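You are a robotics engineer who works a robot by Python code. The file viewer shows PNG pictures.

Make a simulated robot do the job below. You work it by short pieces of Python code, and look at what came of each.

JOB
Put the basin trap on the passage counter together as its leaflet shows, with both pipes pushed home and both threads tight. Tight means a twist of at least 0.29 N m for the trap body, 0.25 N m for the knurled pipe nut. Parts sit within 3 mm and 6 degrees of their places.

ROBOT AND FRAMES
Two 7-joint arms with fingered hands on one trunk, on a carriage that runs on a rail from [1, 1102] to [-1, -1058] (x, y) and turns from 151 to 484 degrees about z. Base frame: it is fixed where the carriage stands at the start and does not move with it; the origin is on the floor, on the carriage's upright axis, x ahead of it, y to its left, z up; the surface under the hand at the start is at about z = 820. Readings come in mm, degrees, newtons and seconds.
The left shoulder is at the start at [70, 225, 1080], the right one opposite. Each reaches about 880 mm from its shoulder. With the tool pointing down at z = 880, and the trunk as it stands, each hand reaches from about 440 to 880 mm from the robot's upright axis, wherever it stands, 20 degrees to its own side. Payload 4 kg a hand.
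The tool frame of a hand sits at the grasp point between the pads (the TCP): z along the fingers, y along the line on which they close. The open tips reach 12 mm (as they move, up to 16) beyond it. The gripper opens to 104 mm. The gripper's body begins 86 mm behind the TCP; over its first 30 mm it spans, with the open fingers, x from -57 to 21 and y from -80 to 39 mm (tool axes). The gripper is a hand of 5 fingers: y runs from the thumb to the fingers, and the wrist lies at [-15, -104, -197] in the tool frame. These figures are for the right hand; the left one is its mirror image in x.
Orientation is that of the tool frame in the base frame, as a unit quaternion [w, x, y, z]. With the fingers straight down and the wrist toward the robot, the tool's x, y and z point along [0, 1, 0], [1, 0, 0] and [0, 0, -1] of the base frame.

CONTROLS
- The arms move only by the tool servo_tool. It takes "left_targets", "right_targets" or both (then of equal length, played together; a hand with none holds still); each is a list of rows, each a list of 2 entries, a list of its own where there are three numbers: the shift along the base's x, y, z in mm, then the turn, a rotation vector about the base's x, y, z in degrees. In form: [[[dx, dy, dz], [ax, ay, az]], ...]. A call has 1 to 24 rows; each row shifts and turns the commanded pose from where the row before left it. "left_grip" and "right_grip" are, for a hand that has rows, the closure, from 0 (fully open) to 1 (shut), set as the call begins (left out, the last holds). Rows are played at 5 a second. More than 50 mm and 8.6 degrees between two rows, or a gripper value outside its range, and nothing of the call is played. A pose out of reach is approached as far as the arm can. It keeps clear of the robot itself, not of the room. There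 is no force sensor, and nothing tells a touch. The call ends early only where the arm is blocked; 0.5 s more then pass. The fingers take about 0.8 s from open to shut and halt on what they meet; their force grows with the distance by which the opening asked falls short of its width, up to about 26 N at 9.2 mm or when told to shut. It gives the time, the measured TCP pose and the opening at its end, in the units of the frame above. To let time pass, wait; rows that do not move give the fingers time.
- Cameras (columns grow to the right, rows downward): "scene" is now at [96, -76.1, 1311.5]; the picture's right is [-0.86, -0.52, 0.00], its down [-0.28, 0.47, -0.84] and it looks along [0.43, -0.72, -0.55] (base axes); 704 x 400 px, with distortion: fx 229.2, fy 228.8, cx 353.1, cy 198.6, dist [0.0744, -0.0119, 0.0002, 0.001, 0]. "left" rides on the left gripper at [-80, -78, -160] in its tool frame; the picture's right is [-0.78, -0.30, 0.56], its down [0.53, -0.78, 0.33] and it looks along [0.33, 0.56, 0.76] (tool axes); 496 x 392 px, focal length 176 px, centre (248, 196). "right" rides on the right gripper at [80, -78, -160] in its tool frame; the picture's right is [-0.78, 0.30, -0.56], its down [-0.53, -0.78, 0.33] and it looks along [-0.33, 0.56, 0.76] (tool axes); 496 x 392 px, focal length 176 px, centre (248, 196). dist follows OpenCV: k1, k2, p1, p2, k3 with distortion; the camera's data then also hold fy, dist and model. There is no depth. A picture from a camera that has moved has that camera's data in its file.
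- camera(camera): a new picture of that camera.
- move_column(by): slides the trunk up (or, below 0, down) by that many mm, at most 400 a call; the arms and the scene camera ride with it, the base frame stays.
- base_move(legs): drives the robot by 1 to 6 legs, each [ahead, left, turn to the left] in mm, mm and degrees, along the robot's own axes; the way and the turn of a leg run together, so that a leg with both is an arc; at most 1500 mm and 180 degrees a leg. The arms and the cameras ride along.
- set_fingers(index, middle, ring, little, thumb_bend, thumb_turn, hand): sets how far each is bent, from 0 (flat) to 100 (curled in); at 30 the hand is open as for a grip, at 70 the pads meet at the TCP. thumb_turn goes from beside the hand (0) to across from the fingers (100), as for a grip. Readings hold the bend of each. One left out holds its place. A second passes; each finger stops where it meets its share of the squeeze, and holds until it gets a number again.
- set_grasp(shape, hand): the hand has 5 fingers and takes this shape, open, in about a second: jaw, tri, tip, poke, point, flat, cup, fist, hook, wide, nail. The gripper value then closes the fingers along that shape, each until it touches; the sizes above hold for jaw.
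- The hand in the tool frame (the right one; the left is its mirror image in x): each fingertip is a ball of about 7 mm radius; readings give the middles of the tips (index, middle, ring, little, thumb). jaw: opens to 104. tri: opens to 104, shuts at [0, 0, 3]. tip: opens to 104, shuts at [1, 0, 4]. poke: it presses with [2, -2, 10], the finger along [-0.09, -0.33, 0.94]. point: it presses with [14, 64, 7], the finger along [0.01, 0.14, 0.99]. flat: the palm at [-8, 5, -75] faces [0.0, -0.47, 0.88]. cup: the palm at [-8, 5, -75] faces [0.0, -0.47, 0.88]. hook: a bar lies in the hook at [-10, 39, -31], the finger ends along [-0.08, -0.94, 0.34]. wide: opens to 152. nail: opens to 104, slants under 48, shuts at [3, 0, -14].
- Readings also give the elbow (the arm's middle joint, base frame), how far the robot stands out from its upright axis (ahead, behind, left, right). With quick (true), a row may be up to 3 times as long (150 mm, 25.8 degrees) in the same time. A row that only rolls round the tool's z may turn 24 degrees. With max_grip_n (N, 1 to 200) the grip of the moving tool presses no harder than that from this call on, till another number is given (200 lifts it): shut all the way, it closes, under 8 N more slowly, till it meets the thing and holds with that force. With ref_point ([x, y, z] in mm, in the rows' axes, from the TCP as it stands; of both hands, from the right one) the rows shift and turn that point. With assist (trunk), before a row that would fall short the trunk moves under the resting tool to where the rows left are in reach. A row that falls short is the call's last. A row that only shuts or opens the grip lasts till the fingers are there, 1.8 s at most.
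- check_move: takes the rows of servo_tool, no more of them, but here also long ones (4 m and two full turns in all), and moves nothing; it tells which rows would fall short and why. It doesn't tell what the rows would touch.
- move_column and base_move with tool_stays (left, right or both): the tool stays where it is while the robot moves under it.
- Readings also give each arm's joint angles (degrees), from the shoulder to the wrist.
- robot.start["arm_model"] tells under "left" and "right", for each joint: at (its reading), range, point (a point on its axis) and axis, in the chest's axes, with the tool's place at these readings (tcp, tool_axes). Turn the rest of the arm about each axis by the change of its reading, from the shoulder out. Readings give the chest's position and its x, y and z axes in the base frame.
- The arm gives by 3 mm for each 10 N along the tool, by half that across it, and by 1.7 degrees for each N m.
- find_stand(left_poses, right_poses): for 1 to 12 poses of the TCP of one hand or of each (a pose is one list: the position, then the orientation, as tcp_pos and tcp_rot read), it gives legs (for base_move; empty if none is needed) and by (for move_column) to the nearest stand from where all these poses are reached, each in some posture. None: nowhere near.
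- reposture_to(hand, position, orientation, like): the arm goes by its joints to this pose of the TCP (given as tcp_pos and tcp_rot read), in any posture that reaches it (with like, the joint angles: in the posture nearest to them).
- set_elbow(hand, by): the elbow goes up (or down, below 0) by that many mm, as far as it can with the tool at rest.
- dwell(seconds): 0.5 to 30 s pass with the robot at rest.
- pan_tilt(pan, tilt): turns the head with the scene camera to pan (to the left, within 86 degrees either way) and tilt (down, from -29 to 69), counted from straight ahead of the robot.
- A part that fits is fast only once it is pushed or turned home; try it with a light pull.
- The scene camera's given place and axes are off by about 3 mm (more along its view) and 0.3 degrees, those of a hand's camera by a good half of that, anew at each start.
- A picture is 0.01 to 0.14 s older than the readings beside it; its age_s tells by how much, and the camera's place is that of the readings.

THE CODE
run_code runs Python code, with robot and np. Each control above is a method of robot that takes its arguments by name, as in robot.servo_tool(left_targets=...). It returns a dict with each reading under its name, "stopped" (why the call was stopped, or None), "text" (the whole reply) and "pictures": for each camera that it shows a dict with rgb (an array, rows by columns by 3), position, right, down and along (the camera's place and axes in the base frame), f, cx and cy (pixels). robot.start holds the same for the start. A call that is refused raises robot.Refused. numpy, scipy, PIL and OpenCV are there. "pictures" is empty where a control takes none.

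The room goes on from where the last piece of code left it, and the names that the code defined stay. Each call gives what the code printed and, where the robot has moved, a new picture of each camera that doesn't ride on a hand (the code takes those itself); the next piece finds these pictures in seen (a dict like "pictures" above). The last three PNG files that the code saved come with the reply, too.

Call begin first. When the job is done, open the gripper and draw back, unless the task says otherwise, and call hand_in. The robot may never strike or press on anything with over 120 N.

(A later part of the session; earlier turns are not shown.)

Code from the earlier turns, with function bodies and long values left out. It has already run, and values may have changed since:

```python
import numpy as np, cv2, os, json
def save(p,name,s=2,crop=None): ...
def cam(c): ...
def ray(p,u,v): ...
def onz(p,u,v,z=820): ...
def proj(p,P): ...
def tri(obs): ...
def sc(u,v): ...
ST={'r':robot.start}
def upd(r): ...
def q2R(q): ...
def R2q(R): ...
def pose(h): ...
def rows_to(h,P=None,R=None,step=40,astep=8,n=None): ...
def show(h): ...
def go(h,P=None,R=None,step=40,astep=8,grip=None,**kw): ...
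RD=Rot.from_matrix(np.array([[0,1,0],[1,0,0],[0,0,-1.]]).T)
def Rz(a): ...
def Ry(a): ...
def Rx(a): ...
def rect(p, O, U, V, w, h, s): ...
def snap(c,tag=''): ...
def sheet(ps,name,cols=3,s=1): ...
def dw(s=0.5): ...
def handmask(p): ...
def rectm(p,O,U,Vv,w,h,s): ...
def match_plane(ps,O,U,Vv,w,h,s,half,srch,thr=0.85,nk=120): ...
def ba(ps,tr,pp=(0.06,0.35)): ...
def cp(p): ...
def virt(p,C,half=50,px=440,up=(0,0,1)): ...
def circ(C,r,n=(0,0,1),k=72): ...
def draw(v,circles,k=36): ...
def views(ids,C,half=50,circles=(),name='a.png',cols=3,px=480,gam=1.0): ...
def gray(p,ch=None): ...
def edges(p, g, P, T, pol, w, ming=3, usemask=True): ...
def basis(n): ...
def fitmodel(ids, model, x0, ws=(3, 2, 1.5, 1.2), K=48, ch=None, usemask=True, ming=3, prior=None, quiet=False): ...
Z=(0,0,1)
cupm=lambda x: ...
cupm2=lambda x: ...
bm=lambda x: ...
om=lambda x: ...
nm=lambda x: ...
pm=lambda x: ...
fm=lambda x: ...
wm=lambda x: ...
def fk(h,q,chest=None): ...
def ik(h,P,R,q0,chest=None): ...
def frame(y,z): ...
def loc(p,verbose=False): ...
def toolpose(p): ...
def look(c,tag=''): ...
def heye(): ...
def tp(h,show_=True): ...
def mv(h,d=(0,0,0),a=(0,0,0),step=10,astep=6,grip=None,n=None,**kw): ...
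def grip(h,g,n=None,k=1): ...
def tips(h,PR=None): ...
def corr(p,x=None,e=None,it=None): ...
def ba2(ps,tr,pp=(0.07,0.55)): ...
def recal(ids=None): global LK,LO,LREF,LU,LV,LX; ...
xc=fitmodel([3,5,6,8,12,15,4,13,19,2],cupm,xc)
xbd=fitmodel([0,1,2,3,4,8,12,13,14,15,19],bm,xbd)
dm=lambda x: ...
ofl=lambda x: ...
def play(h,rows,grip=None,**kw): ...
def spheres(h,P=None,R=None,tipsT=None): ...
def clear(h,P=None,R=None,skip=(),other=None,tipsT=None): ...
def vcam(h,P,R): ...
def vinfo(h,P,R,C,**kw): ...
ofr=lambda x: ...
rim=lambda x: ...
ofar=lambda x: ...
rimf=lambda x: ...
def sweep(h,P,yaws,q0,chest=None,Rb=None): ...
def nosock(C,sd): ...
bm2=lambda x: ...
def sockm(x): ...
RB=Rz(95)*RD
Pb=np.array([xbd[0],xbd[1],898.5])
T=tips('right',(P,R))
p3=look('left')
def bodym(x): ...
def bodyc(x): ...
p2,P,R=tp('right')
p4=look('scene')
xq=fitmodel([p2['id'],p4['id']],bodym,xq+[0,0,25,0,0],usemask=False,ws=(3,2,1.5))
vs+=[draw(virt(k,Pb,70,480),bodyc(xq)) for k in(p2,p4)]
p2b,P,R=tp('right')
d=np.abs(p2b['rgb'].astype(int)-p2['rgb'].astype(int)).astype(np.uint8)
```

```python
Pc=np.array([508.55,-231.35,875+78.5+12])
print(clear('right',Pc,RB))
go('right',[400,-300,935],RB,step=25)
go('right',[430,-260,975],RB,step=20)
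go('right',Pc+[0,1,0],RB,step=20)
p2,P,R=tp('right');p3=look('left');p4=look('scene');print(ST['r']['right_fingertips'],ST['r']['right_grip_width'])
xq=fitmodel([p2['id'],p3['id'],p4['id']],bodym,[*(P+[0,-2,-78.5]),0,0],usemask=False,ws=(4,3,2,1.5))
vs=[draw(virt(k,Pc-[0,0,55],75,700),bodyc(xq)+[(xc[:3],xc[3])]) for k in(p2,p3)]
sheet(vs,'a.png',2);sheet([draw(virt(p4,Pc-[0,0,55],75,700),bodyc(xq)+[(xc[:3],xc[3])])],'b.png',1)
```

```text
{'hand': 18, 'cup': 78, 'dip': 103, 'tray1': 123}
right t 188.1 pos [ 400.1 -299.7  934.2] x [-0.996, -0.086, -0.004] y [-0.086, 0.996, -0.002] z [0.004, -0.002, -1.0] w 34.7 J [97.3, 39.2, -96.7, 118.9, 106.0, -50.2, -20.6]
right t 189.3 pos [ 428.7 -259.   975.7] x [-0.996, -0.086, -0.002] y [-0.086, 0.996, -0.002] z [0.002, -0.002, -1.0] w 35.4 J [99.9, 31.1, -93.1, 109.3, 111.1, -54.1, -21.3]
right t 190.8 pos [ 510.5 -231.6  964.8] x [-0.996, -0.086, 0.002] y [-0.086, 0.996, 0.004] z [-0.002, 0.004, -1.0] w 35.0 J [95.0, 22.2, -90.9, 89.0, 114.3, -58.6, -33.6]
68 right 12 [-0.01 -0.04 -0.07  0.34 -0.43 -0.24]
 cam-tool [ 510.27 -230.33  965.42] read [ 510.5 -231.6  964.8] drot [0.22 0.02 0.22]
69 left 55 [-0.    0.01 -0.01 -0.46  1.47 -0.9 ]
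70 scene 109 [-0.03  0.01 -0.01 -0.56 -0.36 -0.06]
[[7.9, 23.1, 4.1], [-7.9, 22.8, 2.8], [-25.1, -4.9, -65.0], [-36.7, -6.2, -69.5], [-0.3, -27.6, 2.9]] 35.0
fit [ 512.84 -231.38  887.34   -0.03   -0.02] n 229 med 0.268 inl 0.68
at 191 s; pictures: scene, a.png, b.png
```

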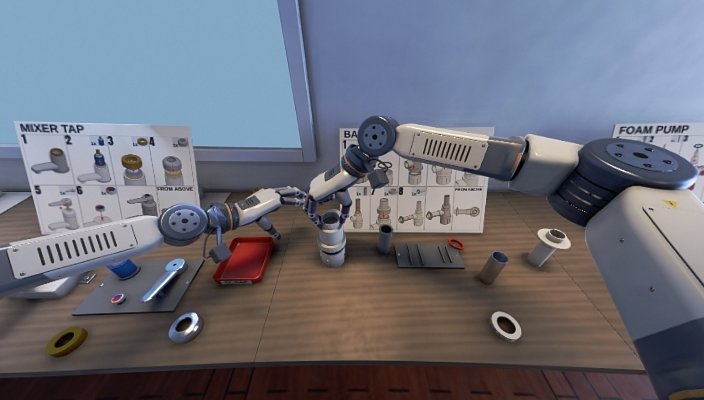

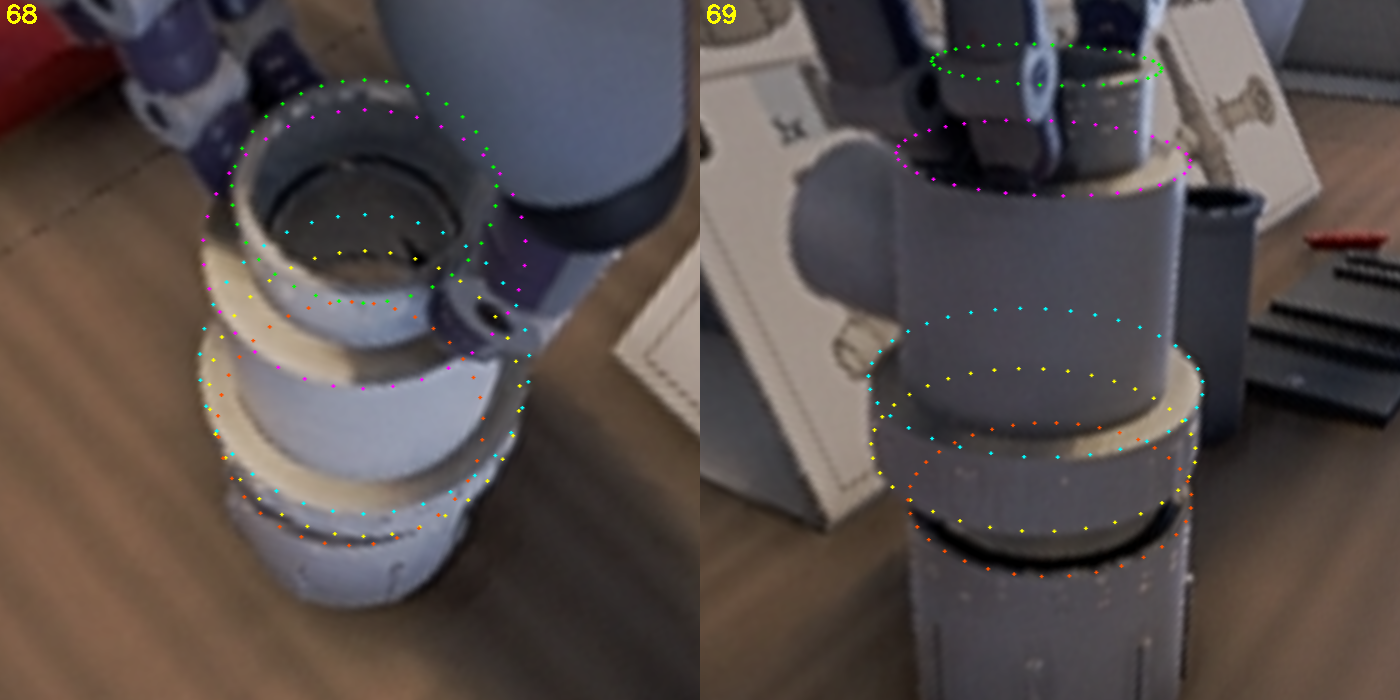

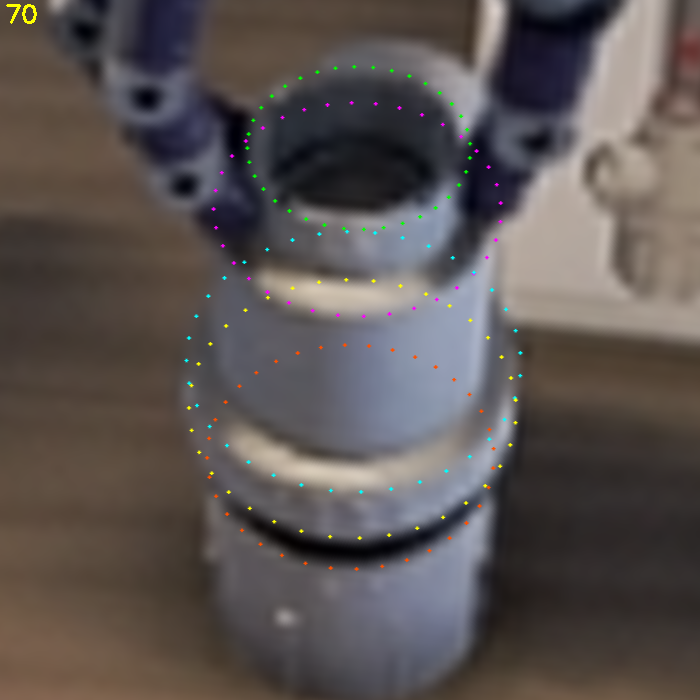

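```python
mv('left',[0,20,-5],step=20)
def align(h,B,n,target,P=None,gain=1.0):
    n=np.array(n,float);n/=np.linalg.norm(n);P=pose(h)[0] if P is None else P
    a=np.degrees(np.cross(n,[0,0,1.]))*gain
    return mv(h,np.array(target)-B,a,ref_point=(np.array(B)-P).tolist(),step=4,astep=2)
align('right',xq[:3],[xq[3],xq[4],1],[508.55,-231.35,879.5])
p2,P,R=tp('right');p3=look('left');p4=look('scene');print(ST['r']['right_fingertips'],ST['r']['right_grip_width'])
xq=fitmodel([p2['id'],p3['id'],p4['id']],bodym,[508.55,-231.35,879.5,0,0],usemask=False,ws=(2,1.5,1.2))
vs=[draw(virt(k,Pc-[0,0,65],70,700),bodyc(xq)+[(xc[:3],xc[3])]) for k in(p2,p3)]
sheet(vs,'a.png',2)
```

```text
left t 191.6 pos [ 559.5 -108.4  915.3] x [0.769, 0.639, -0.001] y [0.522, -0.627, 0.579] z [0.37, -0.446, -0.815] w 99.0 J [73.4, 69.9, -90.0, 111.4, 131.2, -8.8, -54.2]
right t 192.7 pos [ 508.  -229.3  957.2] x [-0.996, -0.088, 0.034] y [-0.088, 0.996, -0.01] z [-0.033, -0.013, -0.999] w 35.0 J [94.5, 21.1, -92.0, 87.8, 115.1, -59.2, -33.6]
71 right 12 [ 0.1  -0.05 -0.04  0.06 -1.24  0.28]
 cam-tool [ 507.81 -228.87  957.68] read [ 508.  -229.3  957.2] drot [ 0.09 -0.03  0.04]
72 left 35 [ 0.1  -0.06 -0.   -0.41 -1.11 -0.43]
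73 scene 104 [ 0.   -0.02  0.01 -0.03 -0.01 -0.31]
[[7.9, 23.1, 4.1], [-7.9, 22.8, 2.8], [-25.1, -4.9, -65.0], [-36.7, -6.2, -69.5], [-0.3, -27.6, 2.9]] 35.0
fit [ 508.23 -231.3   879.29   -0.      0.  ] n 230 med 0.221 inl 0.72
at 193 s; pictures: scene, a.png
```

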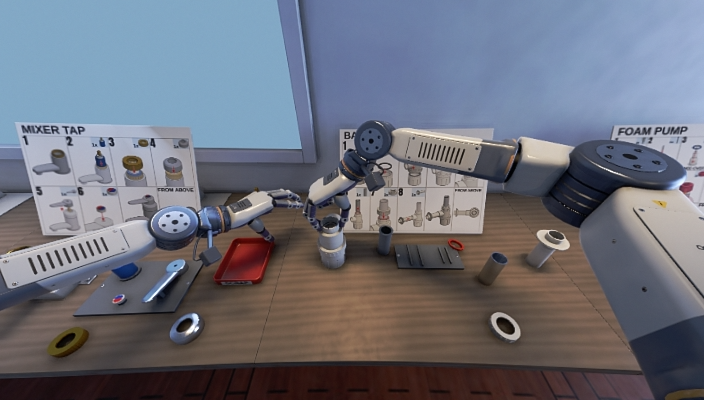

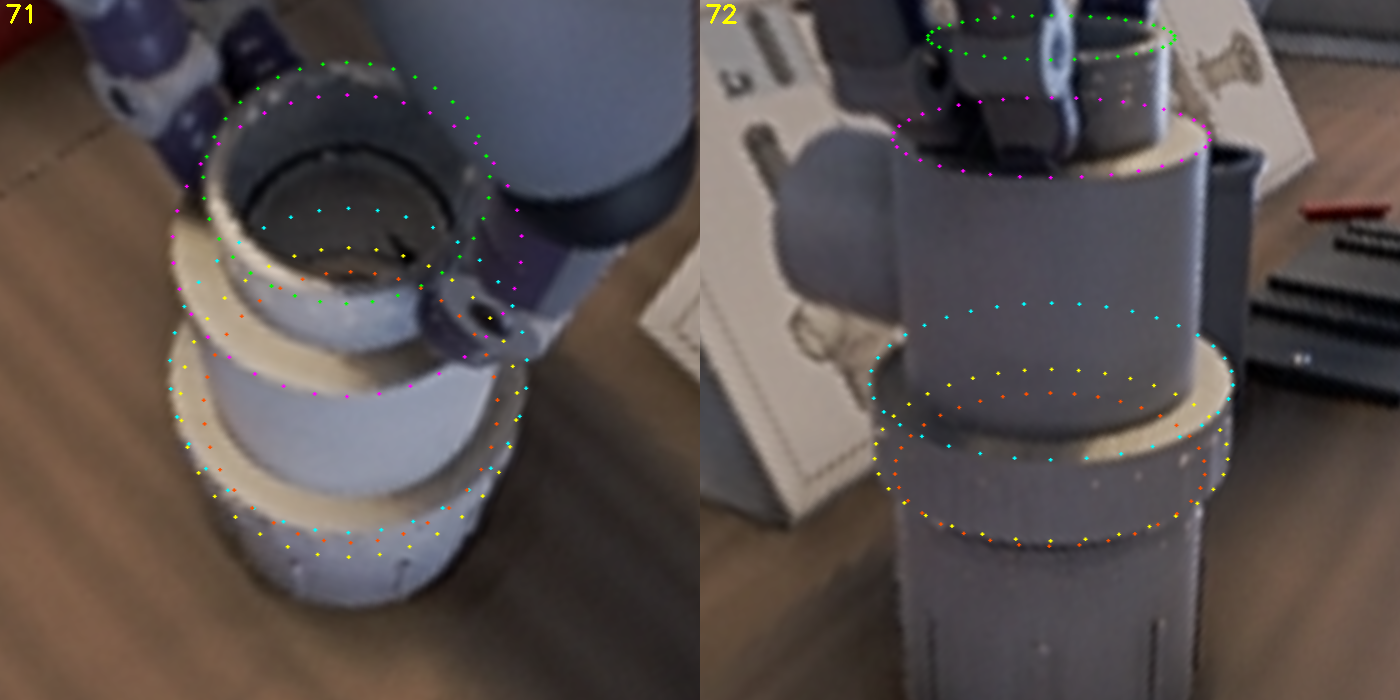

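```python
def probe(h,d,n,stop=2.5):
    d=np.array(d,float);u=d/np.linalg.norm(d);P0=pose(h)[0];
    for k in range(1,n+1):
        r=play(h,[[d.tolist(),[0,0,0]]]);P,R=pose(h)
        lag=k*np.linalg.norm(d)-(P-P0)@u
        print(k,P,'lag',round(lag,1),'z',np.round(R.as_matrix()[:,2],3).tolist(),'w',r[h+'_grip_width'],r[h+'_fingertips'][0],r[h+'_fingertips'][4])
        if lag>stop: break
    return lag
mv('right',[0.3,0,-2])
probe('right',[0,0,-2],6)
p2,P,R=tp('right');p3=look('left');p4=look('scene')
xq=fitmodel([p2['id'],p3['id'],p4['id']],bodym,[508.55,-231.35,P[2]-78.2,0,0],usemask=False,ws=(3,2,1.5,1.2))
vs=[draw(virt(k,Pc-[0,0,70],70,700),bodyc(xq)+[([*xc[:2],820],xc[3])]) for k in(p2,p3)]
sheet(vs,'a.png',2)
```

```text
right t 193.4 pos [ 506.6 -230.   955.6] x [-0.996, -0.086, 0.034] y [-0.086, 0.996, -0.009] z [-0.034, -0.011, -0.999] w 34.7 J [94.3, 21.1, -92.0, 87.8, 115.0, -59.0, -33.7]
1 [ 508.3 -230.1  953.5] lag -0.1 z [-0.034, -0.011, -0.999] w 35.0 [7.9, 23.1, 4.1] [0.2, -27.7, 2.6]
2 [ 507.3 -230.7  952. ] lag 0.4 z [-0.034, -0.011, -0.999] w 35.0 [7.9, 23.1, 4.1] [0.2, -27.7, 2.6]
3 [ 508.9 -230.9  949.7] lag 0.1 z [-0.034, -0.011, -0.999] w 35.0 [7.9, 23.1, 4.1] [0.2, -27.7, 2.6]
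4 [ 508.4 -228.9  947.8] lag 0.2 z [-0.034, -0.011, -0.999] w 35.0 [7.9, 23.1, 4.1] [0.2, -27.7, 2.6]
5 [ 508.3 -228.9  947.7] lag 2.1 z [-0.036, -0.012, -0.999] w 35.0 [7.9, 23.1, 4.1] [0.2, -27.7, 2.6]
6 [ 508.8 -228.7  947.4] lag 3.8 z [-0.032, -0.005, -0.999] w 35.1 [8.6, 22.1, 4.3] [0.2, -27.7, 2.6]
74 right 12 [ 0.09 -0.07 -0.06 -0.24 -0.8   0.61]
 cam-tool [ 508.79 -228.29  948.2 ] read [ 508.8 -228.7  947.4] drot [-0.09  0.08  0.02]
75 left 41 [ 0.02  0.05 -0.04 -0.14  0.06 -0.75]
76 scene 98 [-0.02  0.01  0.   -0.37 -0.21 -0.28]
fit [ 508.82 -230.99  870.57   -0.      0.  ] n 230 med 0.197 inl 0.71
at 196 s; pictures: scene, a.png
```

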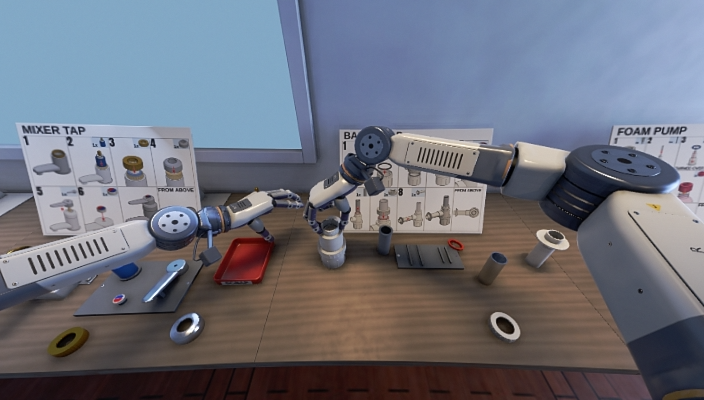

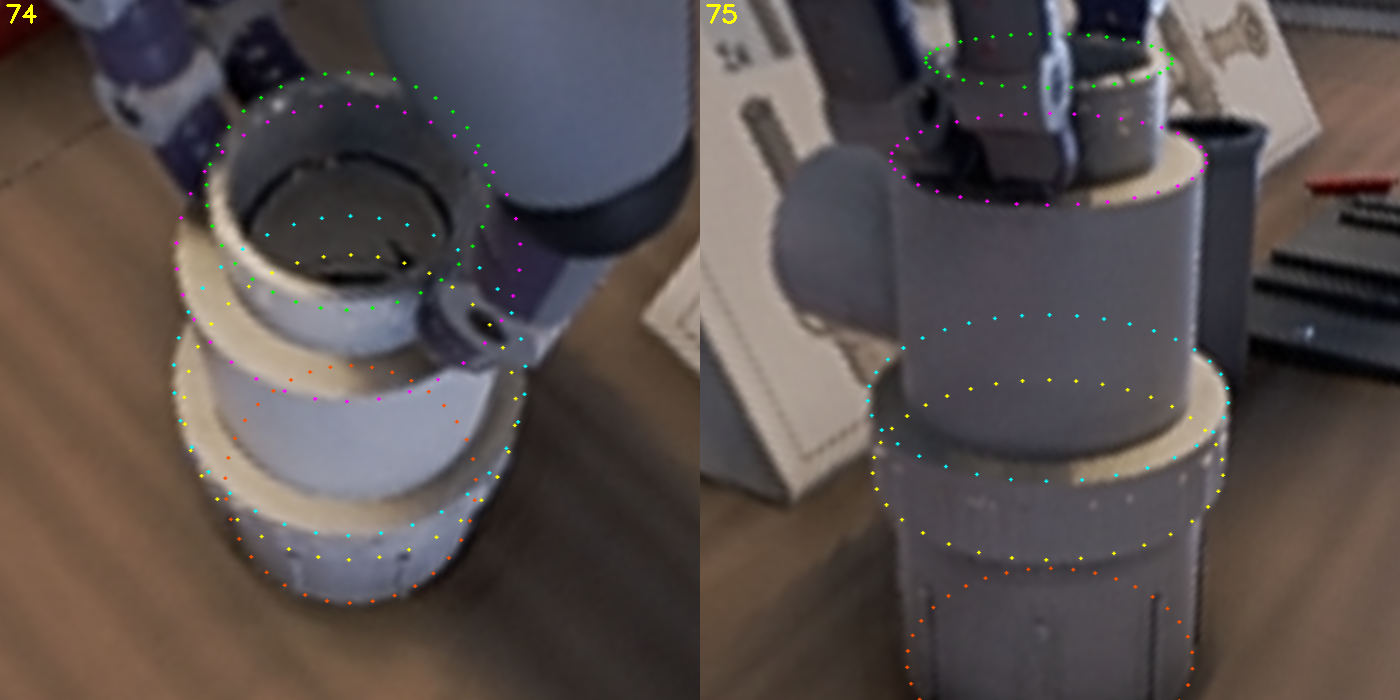

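```python
AX=np.array([508.6,-231.2])
def turn(h,ang,dz=0,astep=6,ax=None,P=None):
    P=pose(h)[0] if P is None else P;ax=AX if ax is None else ax
    return mv(h,[0,0,dz],[0,0,ang],ref_point=[ax[0]-P[0],ax[1]-P[1],0],astep=astep)
def unwrap(p,C,r,z0,z1,a0,a1,s=6):
    q=cp(p);na=int(np.radians(a1-a0)*r*s);nz=int((z1-z0)*s)
    a,z=np.meshgrid(np.radians(np.linspace(a0,a1,na)),np.linspace(z1,z0,nz))
    P=np.stack([C[0]+r*np.cos(a).ravel(),C[1]+r*np.sin(a).ravel(),z.ravel()],1)
    uv=proj(q,P).astype(np.float32).reshape(a.shape+(2,))
    return cv2.remap(q['rgb'],uv[...,0],uv[...,1],cv2.INTER_CUBIC)
for a in(60,30,0,-30,-60): print(a,clear('right',[*AX,946],Rz(a)*RD))
pA=p3
turn('right',-30,0);pB=look('left')
turn('right',-30,0);p3=look('left');p2,P,R=tp('right')
xq=fitmodel([p2['id'],p3['id']],bodym,xq,usemask=False,ws=(3,2,1.5,1.2))
sheet([unwrap(k,AX,32.3,820,890,60,200,5) for k in(pA,pB,p3)],'b.png',3)
vs=[draw(virt(k,Pc-[0,0,70],70,700),bodyc(xq)+[([*xc[:2],820],xc[3])]) for k in(p2,p3)]
sheet(vs,'a.png',2)
```

```text
60 {'hand': 33, 'cup': 59, 'leaflet': 102, 'dip': 103}
30 {'hand': 37, 'cup': 59, 'leaflet': 82, 'tray1': 110}
0 {'cup': 59, 'hand': 59, 'leaflet': 85, 'dip': 106}
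-30 {'cup': 59, 'hand': 79, 'dip': 81, 'leaflet': 90}
-60 {'cup': 59, 'hand': 66, 'dip': 75, 'tray1': 106}
right t 197.9 pos [ 510.2 -229.4  946.9] x [-0.908, 0.418, 0.038] y [0.418, 0.908, -0.002] z [-0.036, 0.014, -0.999] w 35.2 J [101.5, 24.0, -102.4, 100.2, 94.0, -44.1, 12.1]
77 left 56 [ 0.03  0.06 -0.06 -0.21  0.03 -0.56]
right t 199.3 pos [ 510.4 -230.4  947.2] x [-0.574, 0.818, 0.036] y [0.818, 0.575, -0.001] z [-0.021, 0.029, -0.999] w 35.2 J [108.8, 20.2, -108.7, 107.7, 70.6, -50.6, 64.2]
78 left 64 [ 0.    0.08 -0.08 -0.39 -0.04 -0.84]
79 right 21 [-0.02  0.03  0.01 -0.04 -0.01 -0.26]
 cam-tool [ 510.78 -229.44  947.53] read [ 510.4 -230.4  947.2] drot [-0.13  0.01  0.12]
fit [ 508.76 -230.72  870.21   -0.     -0.  ] n 159 med 0.204 inl 0.79
at 199 s; pictures: scene, b.png, a.png
```

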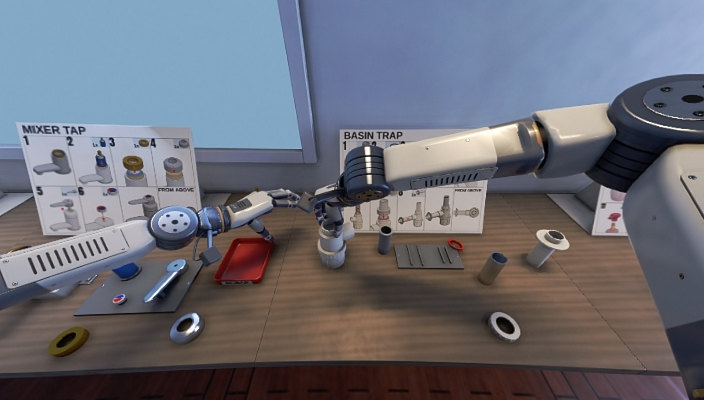

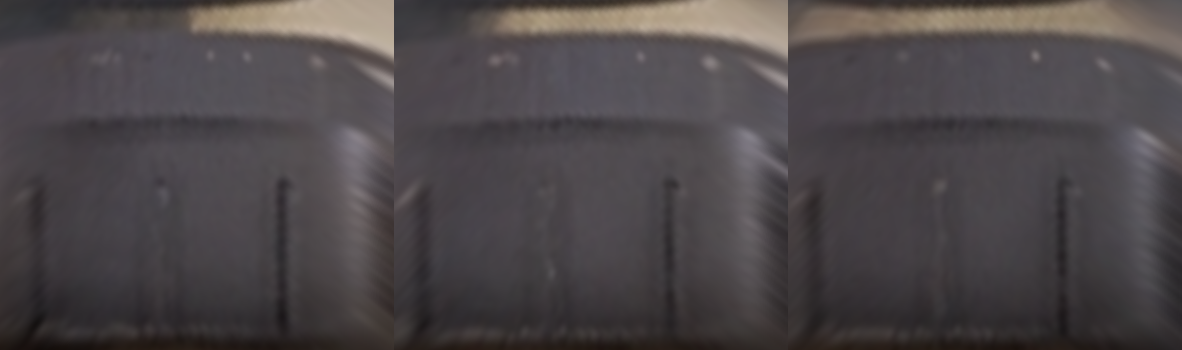

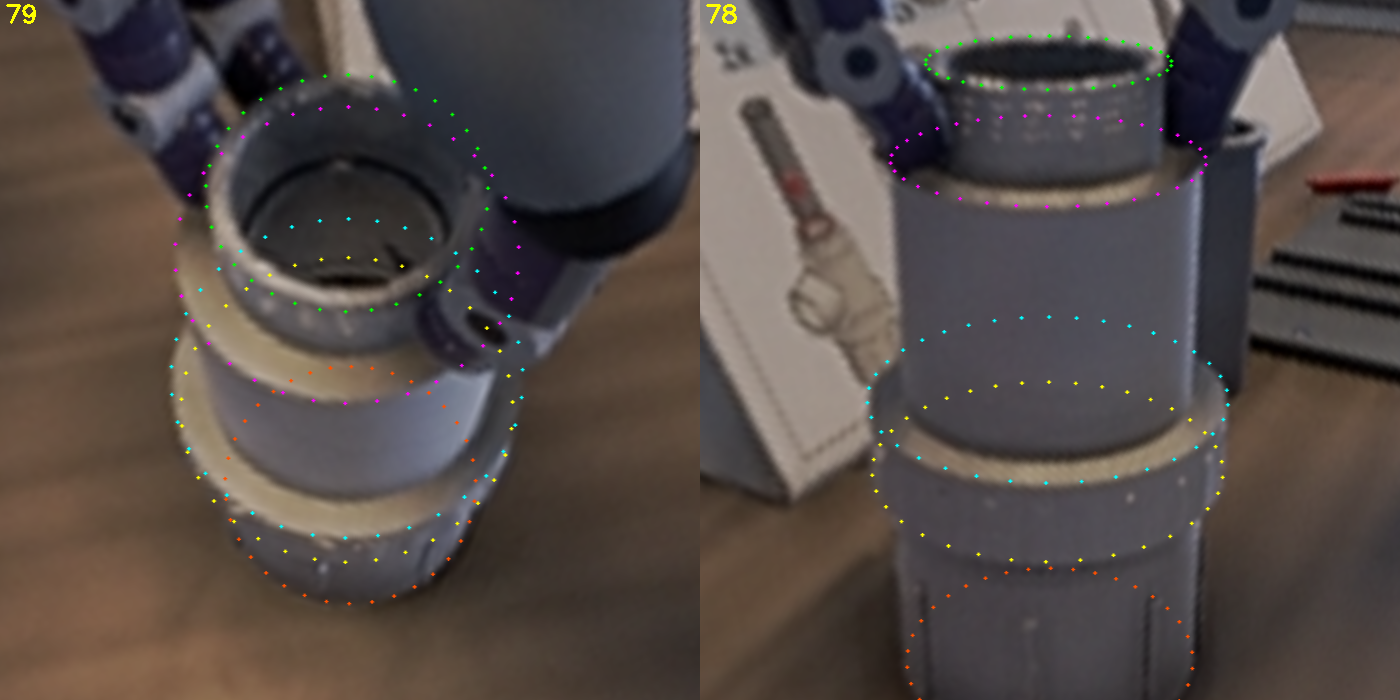

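```python
def bfit(ps,x0,quiet=False):
    x=fitmodel([p['id'] for p in ps],lambda x:bodym([*x,0,0]),x0[:3],usemask=False,ws=(2,1.5,1.2),quiet=quiet);return x
U=[unwrap(p3,AX,32.3,820,890,60,200,5)]
for k in range(3):
    turn('right',-30,-0.2);p3=look('left');x=bfit([p3,look('right')],xq);U.append(unwrap(p3,AX,32.3,820,890,60,200,5))
sheet(U,'b.png',4);print(ST['r']['text'])
sheet([draw(virt(p3,Pc-[0,0,70],70,700),bodyc([*x,0,0])+[([*xc[:2],820],xc[3])])],'a.png',1)
```

```text
right t 200.7 pos [ 512.1 -232.4  947.6] x [-0.089, 0.995, 0.038] y [0.996, 0.089, -0.005] z [-0.009, 0.038, -0.999] w 35.1 J [110.0, 12.8, -108.4, 107.6, 66.4, -70.1, 97.9]
80 left 65 [-0.04  0.04  0.05  0.22  1.19 -1.39]
81 right 59 [-0.   -0.03  0.02 -0.37 -0.25 -0.63]
Traceback (most recent call last):
  File "code49", line 3, in bfit
    x=fitmodel([p['id'] for p in ps],lambda x:bodym([*x,0,0]),x0[:3],usemask=False,ws=(2,1.5,1.2),quiet=quiet);return x
  File "code13", line 38, in fitmodel
    for ci,c in enumerate(model(x)):
                          ~~~~~^^^
  File "code49", line 3, in <lambda>
    x=fitmodel([p['id'] for p in ps],lambda x:bodym([*x,0,0]),x0[:3],usemask=False,ws=(2,1.5,1.2),quiet=quiet);return x
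                                              ~~~~~^^^^^^^^^^
  File "code43", line 7, in bodym
    n=np.array([x[3],x[4],1]);n/=np.linalg.norm(n);B=np.array(x[:3])
                              ^^^^^^^^^^^^^^^^^^^^
numpy._core._exceptions._UFuncOutputCastingError: Cannot cast ufunc 'divide' output from dtype('float64') to dtype('int64') with casting rule 'same_kind'
at 201 s; pictures: scene
```

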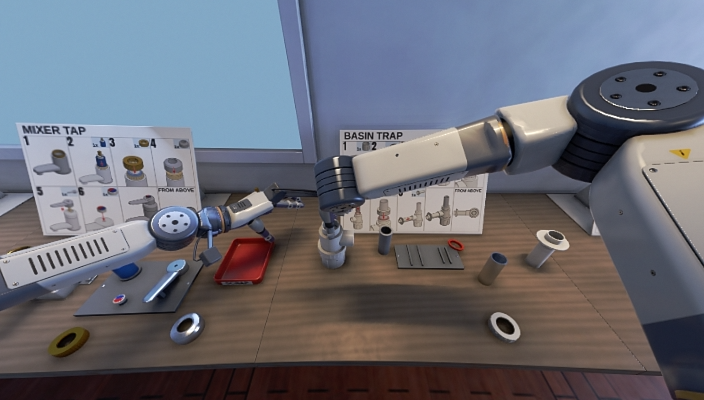

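```python
def bfit(ps,x0,quiet=False):
    return fitmodel([p['id'] for p in ps],lambda x:bodym([*x,0.,0.]),x0[:3],usemask=False,ws=(2,1.5,1.2),quiet=quiet)
OFF=np.array([0,-2.3,0])
def turn(h,ang,dz=0,astep=6,dxy=(0,0)):
    P,R=pose(h);ref=R.apply(OFF);ref[2]=0
    r=mv(h,[dxy[0],dxy[1],dz],[0,0,ang],ref_point=ref.tolist(),astep=astep)
    P,R=pose(h);print('   axis',(P+R.apply(OFF))[:2],'yaw',round(np.degrees(np.arctan2(*R.as_matrix()[[1,0],1])),2));return r
U.append(unwrap(p3,AX,32.3,820,890,60,200,5))
for k in range(2):
    turn('right',-30,-0.2,dxy=(-0.7,0.7) if k==0 else (0,0));p3=look('left');x=bfit([p3,look('right')],xq);U.append(unwrap(p3,AX,32.3,820,890,60,200,5))
sheet(U,'b.png',4);print(ST['r']['text'])
sheet([draw(virt(p3,Pc-[0,0,70],70,700),bodyc([*x,0.,0.])+[([*xc[:2],820],xc[3])])],'a.png',1)
```

```text
right t 202.1 pos [ 510.9 -233.6  946.9] x [0.418, 0.907, 0.042] y [0.908, -0.419, -0.006] z [0.012, 0.041, -0.999] w 35.0 J [110.6, 3.8, -108.3, 100.6, 74.4, -86.6, 122.9]
   axis [ 508.81 -232.64] yaw -24.74
82 left 64 [-0.01  0.02  0.04  0.3   1.29 -1.47]
83 right 116 [-0.03 -0.01 -0.05  0.68  0.1   0.2 ]
fit [ 509.35 -231.13  869.42] n 150 med 0.193 inl 0.72
right t 203.5 pos [ 510.6 -234.7  945.4] x [0.817, 0.575, 0.039] y [0.576, -0.817, -0.004] z [0.029, 0.026, -0.999] w 35.0 J [103.1, -2.8, -102.1, 87.8, 80.0, -106.4, 142.2]
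   axis [ 509.28 -232.82] yaw -54.83
84 left 90 [-0.02  0.01  0.04  0.46  1.17 -1.36]
85 right 148 [ 0.15 -0.02 -0.19  0.93 -0.22  0.24]
fit [ 509.07 -232.84  868.93] n 143 med 0.192 inl 0.73
t: 203.5
left_tcp_pos: [560.2, -109.0, 916.3]
left_tcp_rot: [0.286, 0.896, 0.325, 0.104]
left_grip_width: 99.0
left_shape: jaw
left_bend: [30.0, 30.0, 30.0, 31.0, 33.0, 97.0]
left_fingertips: [[-6.7, 57.9, 2.8], [10.8, 58.8, 4.6], [27.8, 59.1, -0.1], [43.1, 56.0, -19.6], [0.3, -59.2, 2.5]]
left_joint angles: [71.7, 69.6, -88.9, 111.1, 131.7, -8.7, -55.5]
left_elbow: [202.5, 252.3, 1090.3]
right_tcp_pos: [510.6, -234.7, 945.4]
right_tcp_rot: [-0.008, 0.953, 0.302, 0.018]
right_grip_width: 35.0
right_shape: tri
right_bend: [58.0, 58.0, 100.0, 100.0, 55.0, 100.0]
right_fingertips: [[8.7, 23.0, 3.3], [-7.8, 23.0, 3.1], [-25.1, -4.9, -65.0], [-36.7, -6.2, -69.5], [0.1, -27.5, 3.4]]
right_joint angles: [103.1, -2.8, -102.1, 87.8, 80.0, -106.4, 142.2]
right_elbow: [401.3, -473.9, 1204.1]
right joints allow a turn about the tool's z of: [50.0, -290.0]
trunk travel left (down, up): [-625.0, 315.0]
robot x, y, heading: [-0.5, -290.3, -0.0]
stands out: [624.0, 228.0, 1609.0, 991.0]
chest position: [-0.3, -287.0, 1132.0]
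chest axes: [[1.0, -0.0015, 0.0003], [0.0015, 1.0, 0.0001], [-0.0003, -0.0001, 1.0]]
head pan, tilt: [-0.1, 39.9]
at 203 s; pictures: scene, b.png, a.png
```

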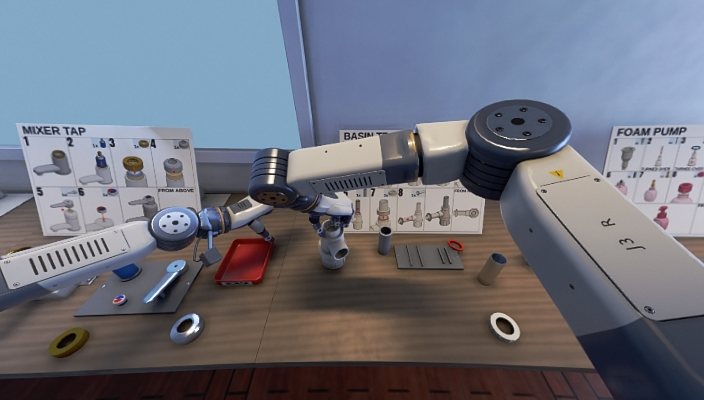

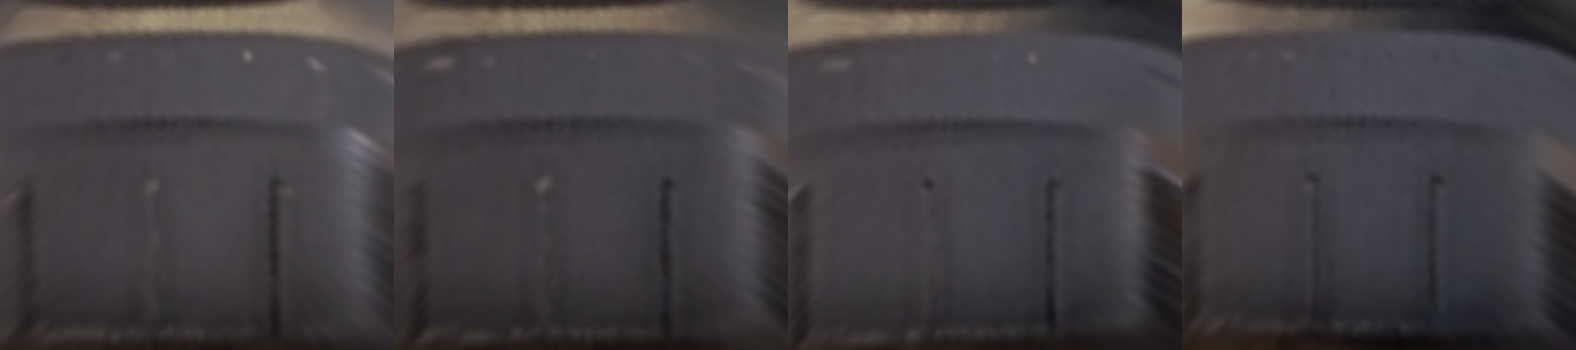

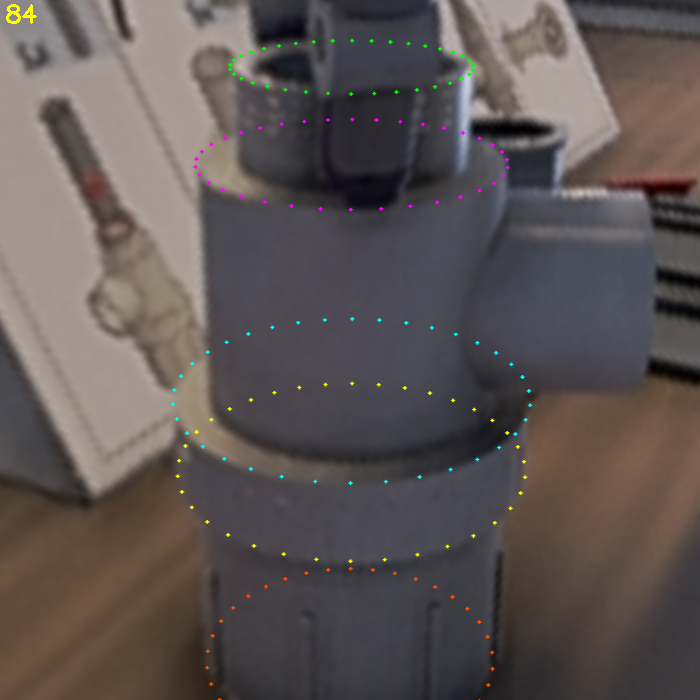

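```python
def yaw(h):
    R=pose(h)[1];return np.degrees(np.arctan2(*R.as_matrix()[[1,0],1]))
def rewind(h,yaw1,ax,z,up=10,g=0.35):
    mv(h,[0,0,up],step=5)
    y0=yaw(h);zz=pose(h)[0][2]
    if yaw1-y0>100:
        go(h,[*ax,zz],Rz((y0+yaw1)/2)*RD)
    R=Rz(yaw1)*RD;P=np.array([*ax,0.])-R.apply(OFF)*[1,1,0]
    go(h,[P[0],P[1],zz],R)
    go(h,[P[0],P[1],z],R,step=5)
mv('right',[0,0,2.5])
grip('right',0.35,k=4)
for a in(150,120,90): print(a,clear('right',[*AX,948],Rz(a)*RD))
p3=look('left');x=bfit([p3,look('right'),look('scene')],x)
AX=x[:2].copy()
rewind('right',150,AX,x[2]+78.5)
p2,P,R=tp('right');p3=look('left');x=bfit([p3,p2,look('scene')],x);print(R.inv().apply(np.array([*x[:2],P[2]])-P))
vs=[draw(virt(k,Pc-[0,0,60],80,700),bodyc([*x,0.,0.])+[tips('right',(P,R))]) for k in(p2,p3)]
sheet(vs,'a.png',2)
```

```text
right t 204.1 pos [ 509.9 -235.6  945.7] x [0.818, 0.574, 0.035] y [0.574, -0.819, -0.004] z [0.026, 0.023, -0.999] w 35.1 J [102.2, -2.5, -100.4, 87.8, 79.1, -108.1, 141.8]
right w 67.7 [44.0, 44.0, 95.0, 96.0, 44.0, 99.0] [[8.9, 41.1, 4.1], [-8.9, 40.3, 4.0], [-25.4, -7.4, -55.1], [-36.1, -7.9, -62.5], [0.4, -41.6, 2.8]]
150 {'hand': 52, 'cup': 62, 'leaflet': 97, 'dip': 100}
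120 {'hand': 34, 'cup': 62, 'dip': 87, 'tray1': 100}
90 {'hand': 26, 'cup': 62, 'dip': 85, 'tray1': 99}
86 left 90 [-0.   -0.06  0.01  0.17  0.26 -0.83]
87 right 146 [-0.08 -0.04 -0.06 -0.24  0.43 -0.55]
88 scene 70 [-0.02 -0.02 -0.01  0.12 -0.23  0.26]
fit [ 506.5  -231.51  868.52] n 194 med 0.181 inl 0.77
right t 206.8 pos [ 510.6 -234.5  956. ] x [0.819, 0.573, 0.035] y [0.574, -0.819, -0.012] z [0.022, 0.03, -0.999] w 67.7 J [102.9, -2.3, -99.5, 87.6, 79.7, -108.6, 141.2]
right t 209.8 pos [ 505.8 -232.6  956.5] x [-0.738, 0.675, 0.004] y [0.675, 0.738, 0.005] z [0.0, 0.006, -1.0] w 67.7 J [103.1, 23.6, -101.1, 107.4, 74.4, -51.6, 44.9]
right t 212.9 pos [ 504.4 -228.9  956.4] x [-0.502, -0.865, -0.004] y [-0.865, 0.502, -0.0] z [0.002, 0.004, -1.0] w 67.6 J [88.7, 5.4, -84.1, 62.4, 123.3, -95.4, -90.0]
right t 213.8 pos [ 503.5 -229.4  946.6] x [-0.496, -0.868, 0.005] y [-0.868, 0.496, -0.004] z [0.001, -0.006, -1.0] w 67.6 J [87.9, 5.3, -84.5, 62.3, 122.5, -95.4, -90.5]
89 right 7 [-0.    0.03 -0.    0.25  0.18  0.33]
 cam-tool [ 503.84 -229.    946.61] read [ 503.5 -229.4  946.6] drot [-0.04  0.03  0.17]
90 left 59 [-0.01 -0.04  0.01  0.05  0.19 -0.77]
91 scene 93 [-0.1   0.1  -0.01 -1.36 -1.21  0.16]
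fit [ 506.98 -232.02  869.  ] n 218 med 0.215 inl 0.67
[ 1.08 -4.22  0.02]
at 214 s; pictures: scene, a.png
```

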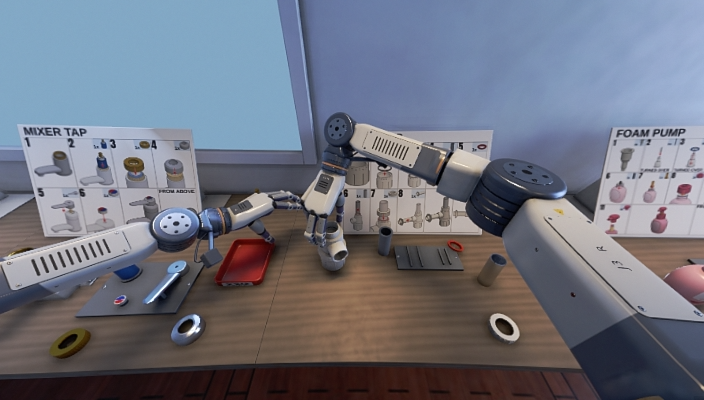

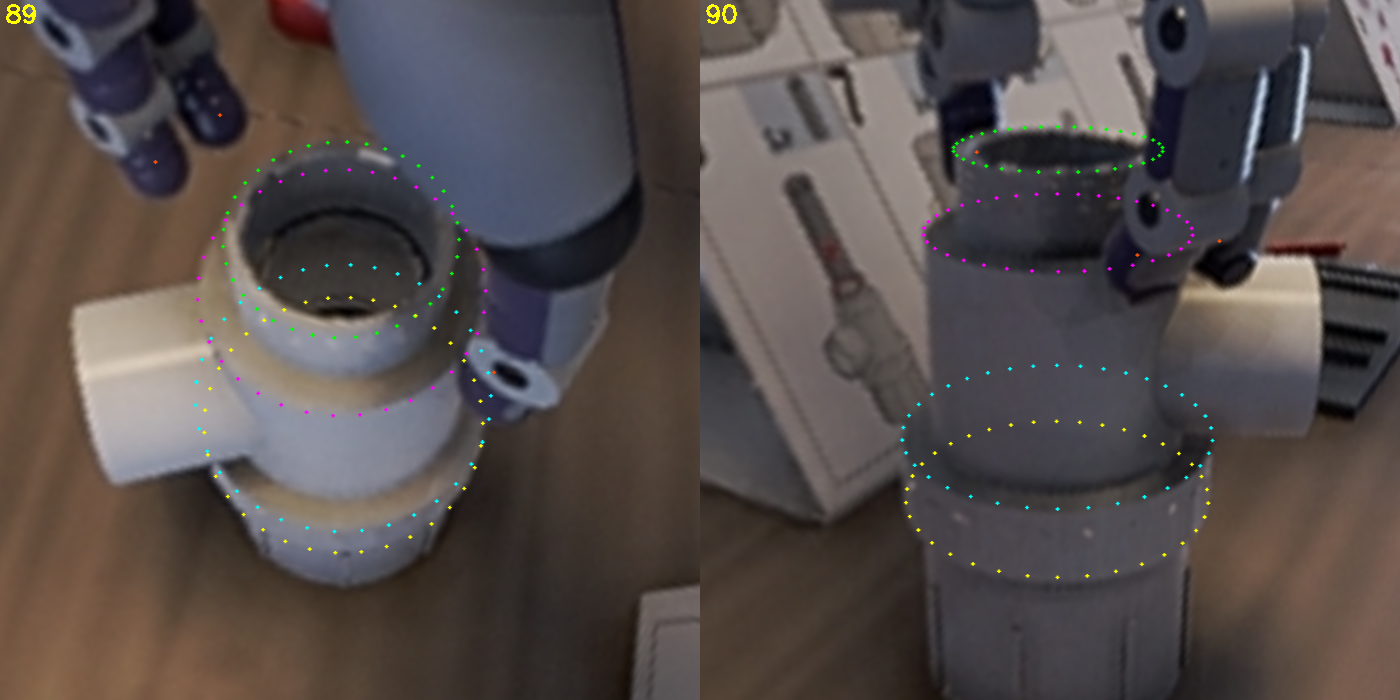

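```python
def centre(h,P,R,ax,off=None):
    off=OFF if off is None else off
    d=np.array([*ax,0.])-(P+R.apply(off));d[2]=0;return d
mv('right',centre('right',P,R,x[:2]))
grip('right',0.48);grip('right',1.0,12);dw(1.0)
mv('right',[0,0,-3])
U=[]
for k in range(4):
    turn('right',-25,-0.2);p3=look('left');x=bfit([p3,look('right')],x);U.append(unwrap(p3,x[:2],32.3,820,890,60,200,5))
sheet(U,'b.png',4)
sheet([draw(virt(p3,Pc-[0,0,70],70,700),bodyc([*x,0.,0.])+[([*x[:2],820],xc[3])])],'a.png',1)
```

```text
right t 214.4 pos [ 505.6 -231.2  946. ] x [-0.496, -0.868, 0.005] y [-0.868, 0.496, -0.004] z [0.001, -0.006, -1.0] w 67.6 J [87.9, 5.4, -84.5, 62.0, 122.4, -95.6, -90.8]
right w 53.0 [49.0, 50.0, 95.0, 96.0, 50.0, 100.0] [[9.6, 34.1, 4.5], [-9.3, 34.3, 3.6], [-25.4, -7.4, -55.1], [-36.1, -7.9, -62.5], [0.2, -34.2, 2.8]]
right w 39.1 [57.0, 56.0, 96.0, 97.0, 55.0, 100.0] [[9.3, 25.3, 3.9], [-9.6, 25.7, 3.2], [-25.3, -6.8, -57.7], [-35.7, -8.2, -63.1], [0.4, -28.0, 3.2]]
right t 218.2 pos [ 505.9 -231.8  946.2] x [-0.496, -0.868, 0.005] y [-0.868, 0.496, -0.004] z [0.001, -0.006, -1.0] w 35.0 J [87.9, 5.4, -84.4, 62.0, 122.4, -95.6, -90.8]
right t 219.7 pos [ 504.7 -233.   945.9] x [-0.817, -0.576, 0.006] y [-0.576, 0.817, -0.0] z [-0.005, -0.004, -1.0] w 34.9 J [85.7, 13.9, -83.3, 74.7, 118.5, -79.1, -66.9]
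   axis [ 506.02 -234.88] yaw 125.17
92 left 49 [-0.02 -0.04  0.05  0.43  0.48 -0.48]
93 right 6 [ 0.02  0.05 -0.02  0.63 -0.21 -0.1 ]
fit [ 505.28 -231.46  868.94] n 103 med 0.216 inl 0.81
right t 221.3 pos [ 505.4 -229.2  945.7] x [-0.984, -0.179, 0.01] y [-0.179, 0.984, 0.001] z [-0.01, -0.001, -1.0] w 35.0 J [86.1, 20.8, -86.1, 87.1, 109.2, -62.6, -39.3]
   axis [ 505.81 -231.46] yaw 100.33
94 left 52 [-0.06 -0.04  0.08  0.43  0.19 -0.67]
95 right 11 [ 0.13  0.06 -0.03  0.66 -1.12  0.4 ]
fit [ 506.38 -230.68  869.09] n 128 med 0.269 inl 0.7
right t 222.7 pos [ 507.3 -230.   946. ] x [-0.968, 0.252, 0.004] y [0.252, 0.968, -0.001] z [-0.004, 0.001, -1.0] w 35.6 J [90.1, 24.8, -91.6, 98.2, 91.8, -51.4, -2.6]
   axis [ 506.72 -232.23] yaw 75.41
96 left 55 [-0.09 -0.02  0.08  0.21 -0.09 -0.83]
97 right 12 [ 0.06  0.03 -0.04  0.34 -0.76 -0.2 ]
fit [ 506.89 -230.29  868.95] n 118 med 0.259 inl 0.75
right t 224.1 pos [ 508.  -231.7  944.9] x [-0.769, 0.64, 0.008] y [0.64, 0.769, 0.005] z [-0.003, 0.01, -1.0] w 34.9 J [92.8, 24.5, -94.8, 106.2, 69.2, -54.7, 39.3]
   axis [ 506.53 -233.47] yaw 50.23
98 left 63 [-0.08 -0.04  0.06  0.29  0.24 -0.92]
99 right 22 [-0.08  0.01 -0.03 -0.44  0.11 -1.16]
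fit [ 507.74 -230.73  868.8 ] n 146 med 0.21 inl 0.76
at 224 s; pictures: scene, b.png, a.png
```

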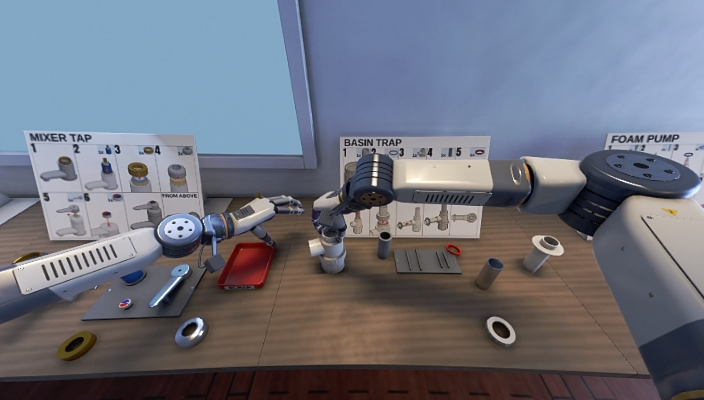

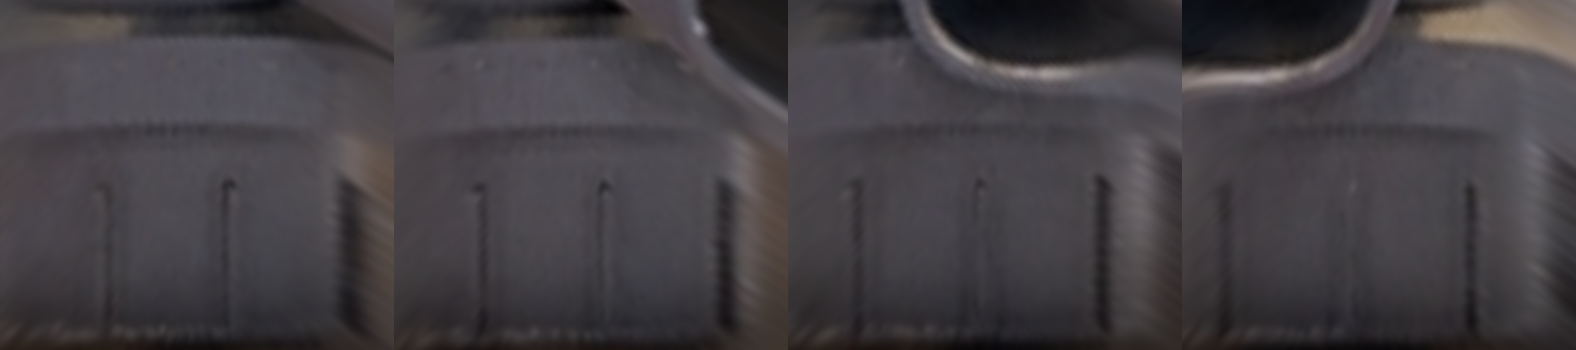

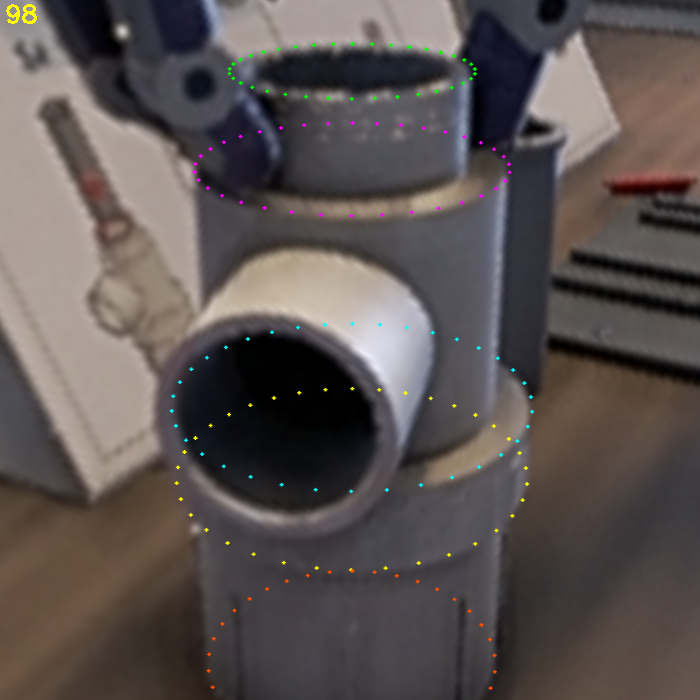

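```python
mv('right',[0,0,-2])
U=[]
for k in range(4):
    turn('right',-25,-0.2);p3=look('left');x=bfit([p3,look('right')],x);U.append(unwrap(p3,x[:2],32.3,820,890,60,200,5))
sheet(U,'b.png',4)
sheet([draw(virt(p3,Pc-[0,0,70],70,700),bodyc([*x,0.,0.])+[([*x[:2],820],xc[3])])],'a.png',1)
```

```text
right t 224.5 pos [ 508.1 -231.6  944.8] x [-0.769, 0.639, 0.003] y [0.639, 0.769, 0.003] z [-0.001, 0.004, -1.0] w 34.9 J [92.8, 24.4, -94.9, 106.1, 69.1, -54.8, 39.2]
right t 226.0 pos [ 509.1 -231.1  945.5] x [-0.429, 0.903, 0.002] y [0.903, 0.429, 0.003] z [0.002, 0.003, -1.0] w 34.9 J [95.2, 19.7, -97.3, 109.0, 57.5, -68.5, 72.4]
   axis [ 507.02 -232.09] yaw 25.42
100 left 61 [-0.09 -0.02  0.08  0.1   0.03 -0.77]
101 right 27 [-0.05 -0.03 -0.08 -0.43 -0.07  0.28]
fit [ 508.08 -230.92  868.66] n 139 med 0.237 inl 0.73
right t 227.5 pos [ 509.4 -230.8  945.9] x [-0.006, 1.0, 0.008] y [1.0, 0.006, -0.003] z [-0.003, 0.008, -1.0] w 35.4 J [96.1, 12.9, -97.2, 106.6, 57.1, -85.4, 96.7]
   axis [ 507.1  -230.81] yaw 0.32
102 left 60 [-0.07 -0.03  0.08  0.17  0.3  -0.82]
103 right 72 [-0.08  0.   -0.11  0.44  0.25  1.12]
fit [ 508.73 -231.23  868.54] n 146 med 0.216 inl 0.76
right t 229.1 pos [ 510.1 -233.6  945.5] x [0.419, 0.908, 0.009] y [0.908, -0.419, 0.001] z [0.005, 0.008, -1.0] w 35.4 J [94.5, 5.2, -96.2, 99.5, 60.7, -100.9, 117.3]
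   axis [ 508.01 -232.64] yaw -24.75
104 left 59 [-0.05 -0.02  0.04  0.41  0.46 -0.78]
105 right 117 [-0.01 -0.04 -0.03 -0.23  0.38 -0.99]
fit [ 509.03 -232.25  867.91] n 143 med 0.188 inl 0.69
right t 230.6 pos [ 509.3 -235.2  945. ] x [0.764, 0.644, 0.013] y [0.645, -0.765, -0.002] z [0.009, 0.01, -1.0] w 35.6 J [97.0, -1.5, -98.8, 89.2, 72.3, -108.6, 137.3]
   axis [ 507.82 -233.44] yaw -49.87
106 left 77 [-0.08 -0.04  0.05  0.3   0.24 -0.78]
107 right 137 [-0.    0.07 -0.12  0.75  0.16 -0.88]
fit [ 509.19 -233.63  868.12] n 127 med 0.202 inl 0.73
at 231 s; pictures: scene, b.png, a.png
```

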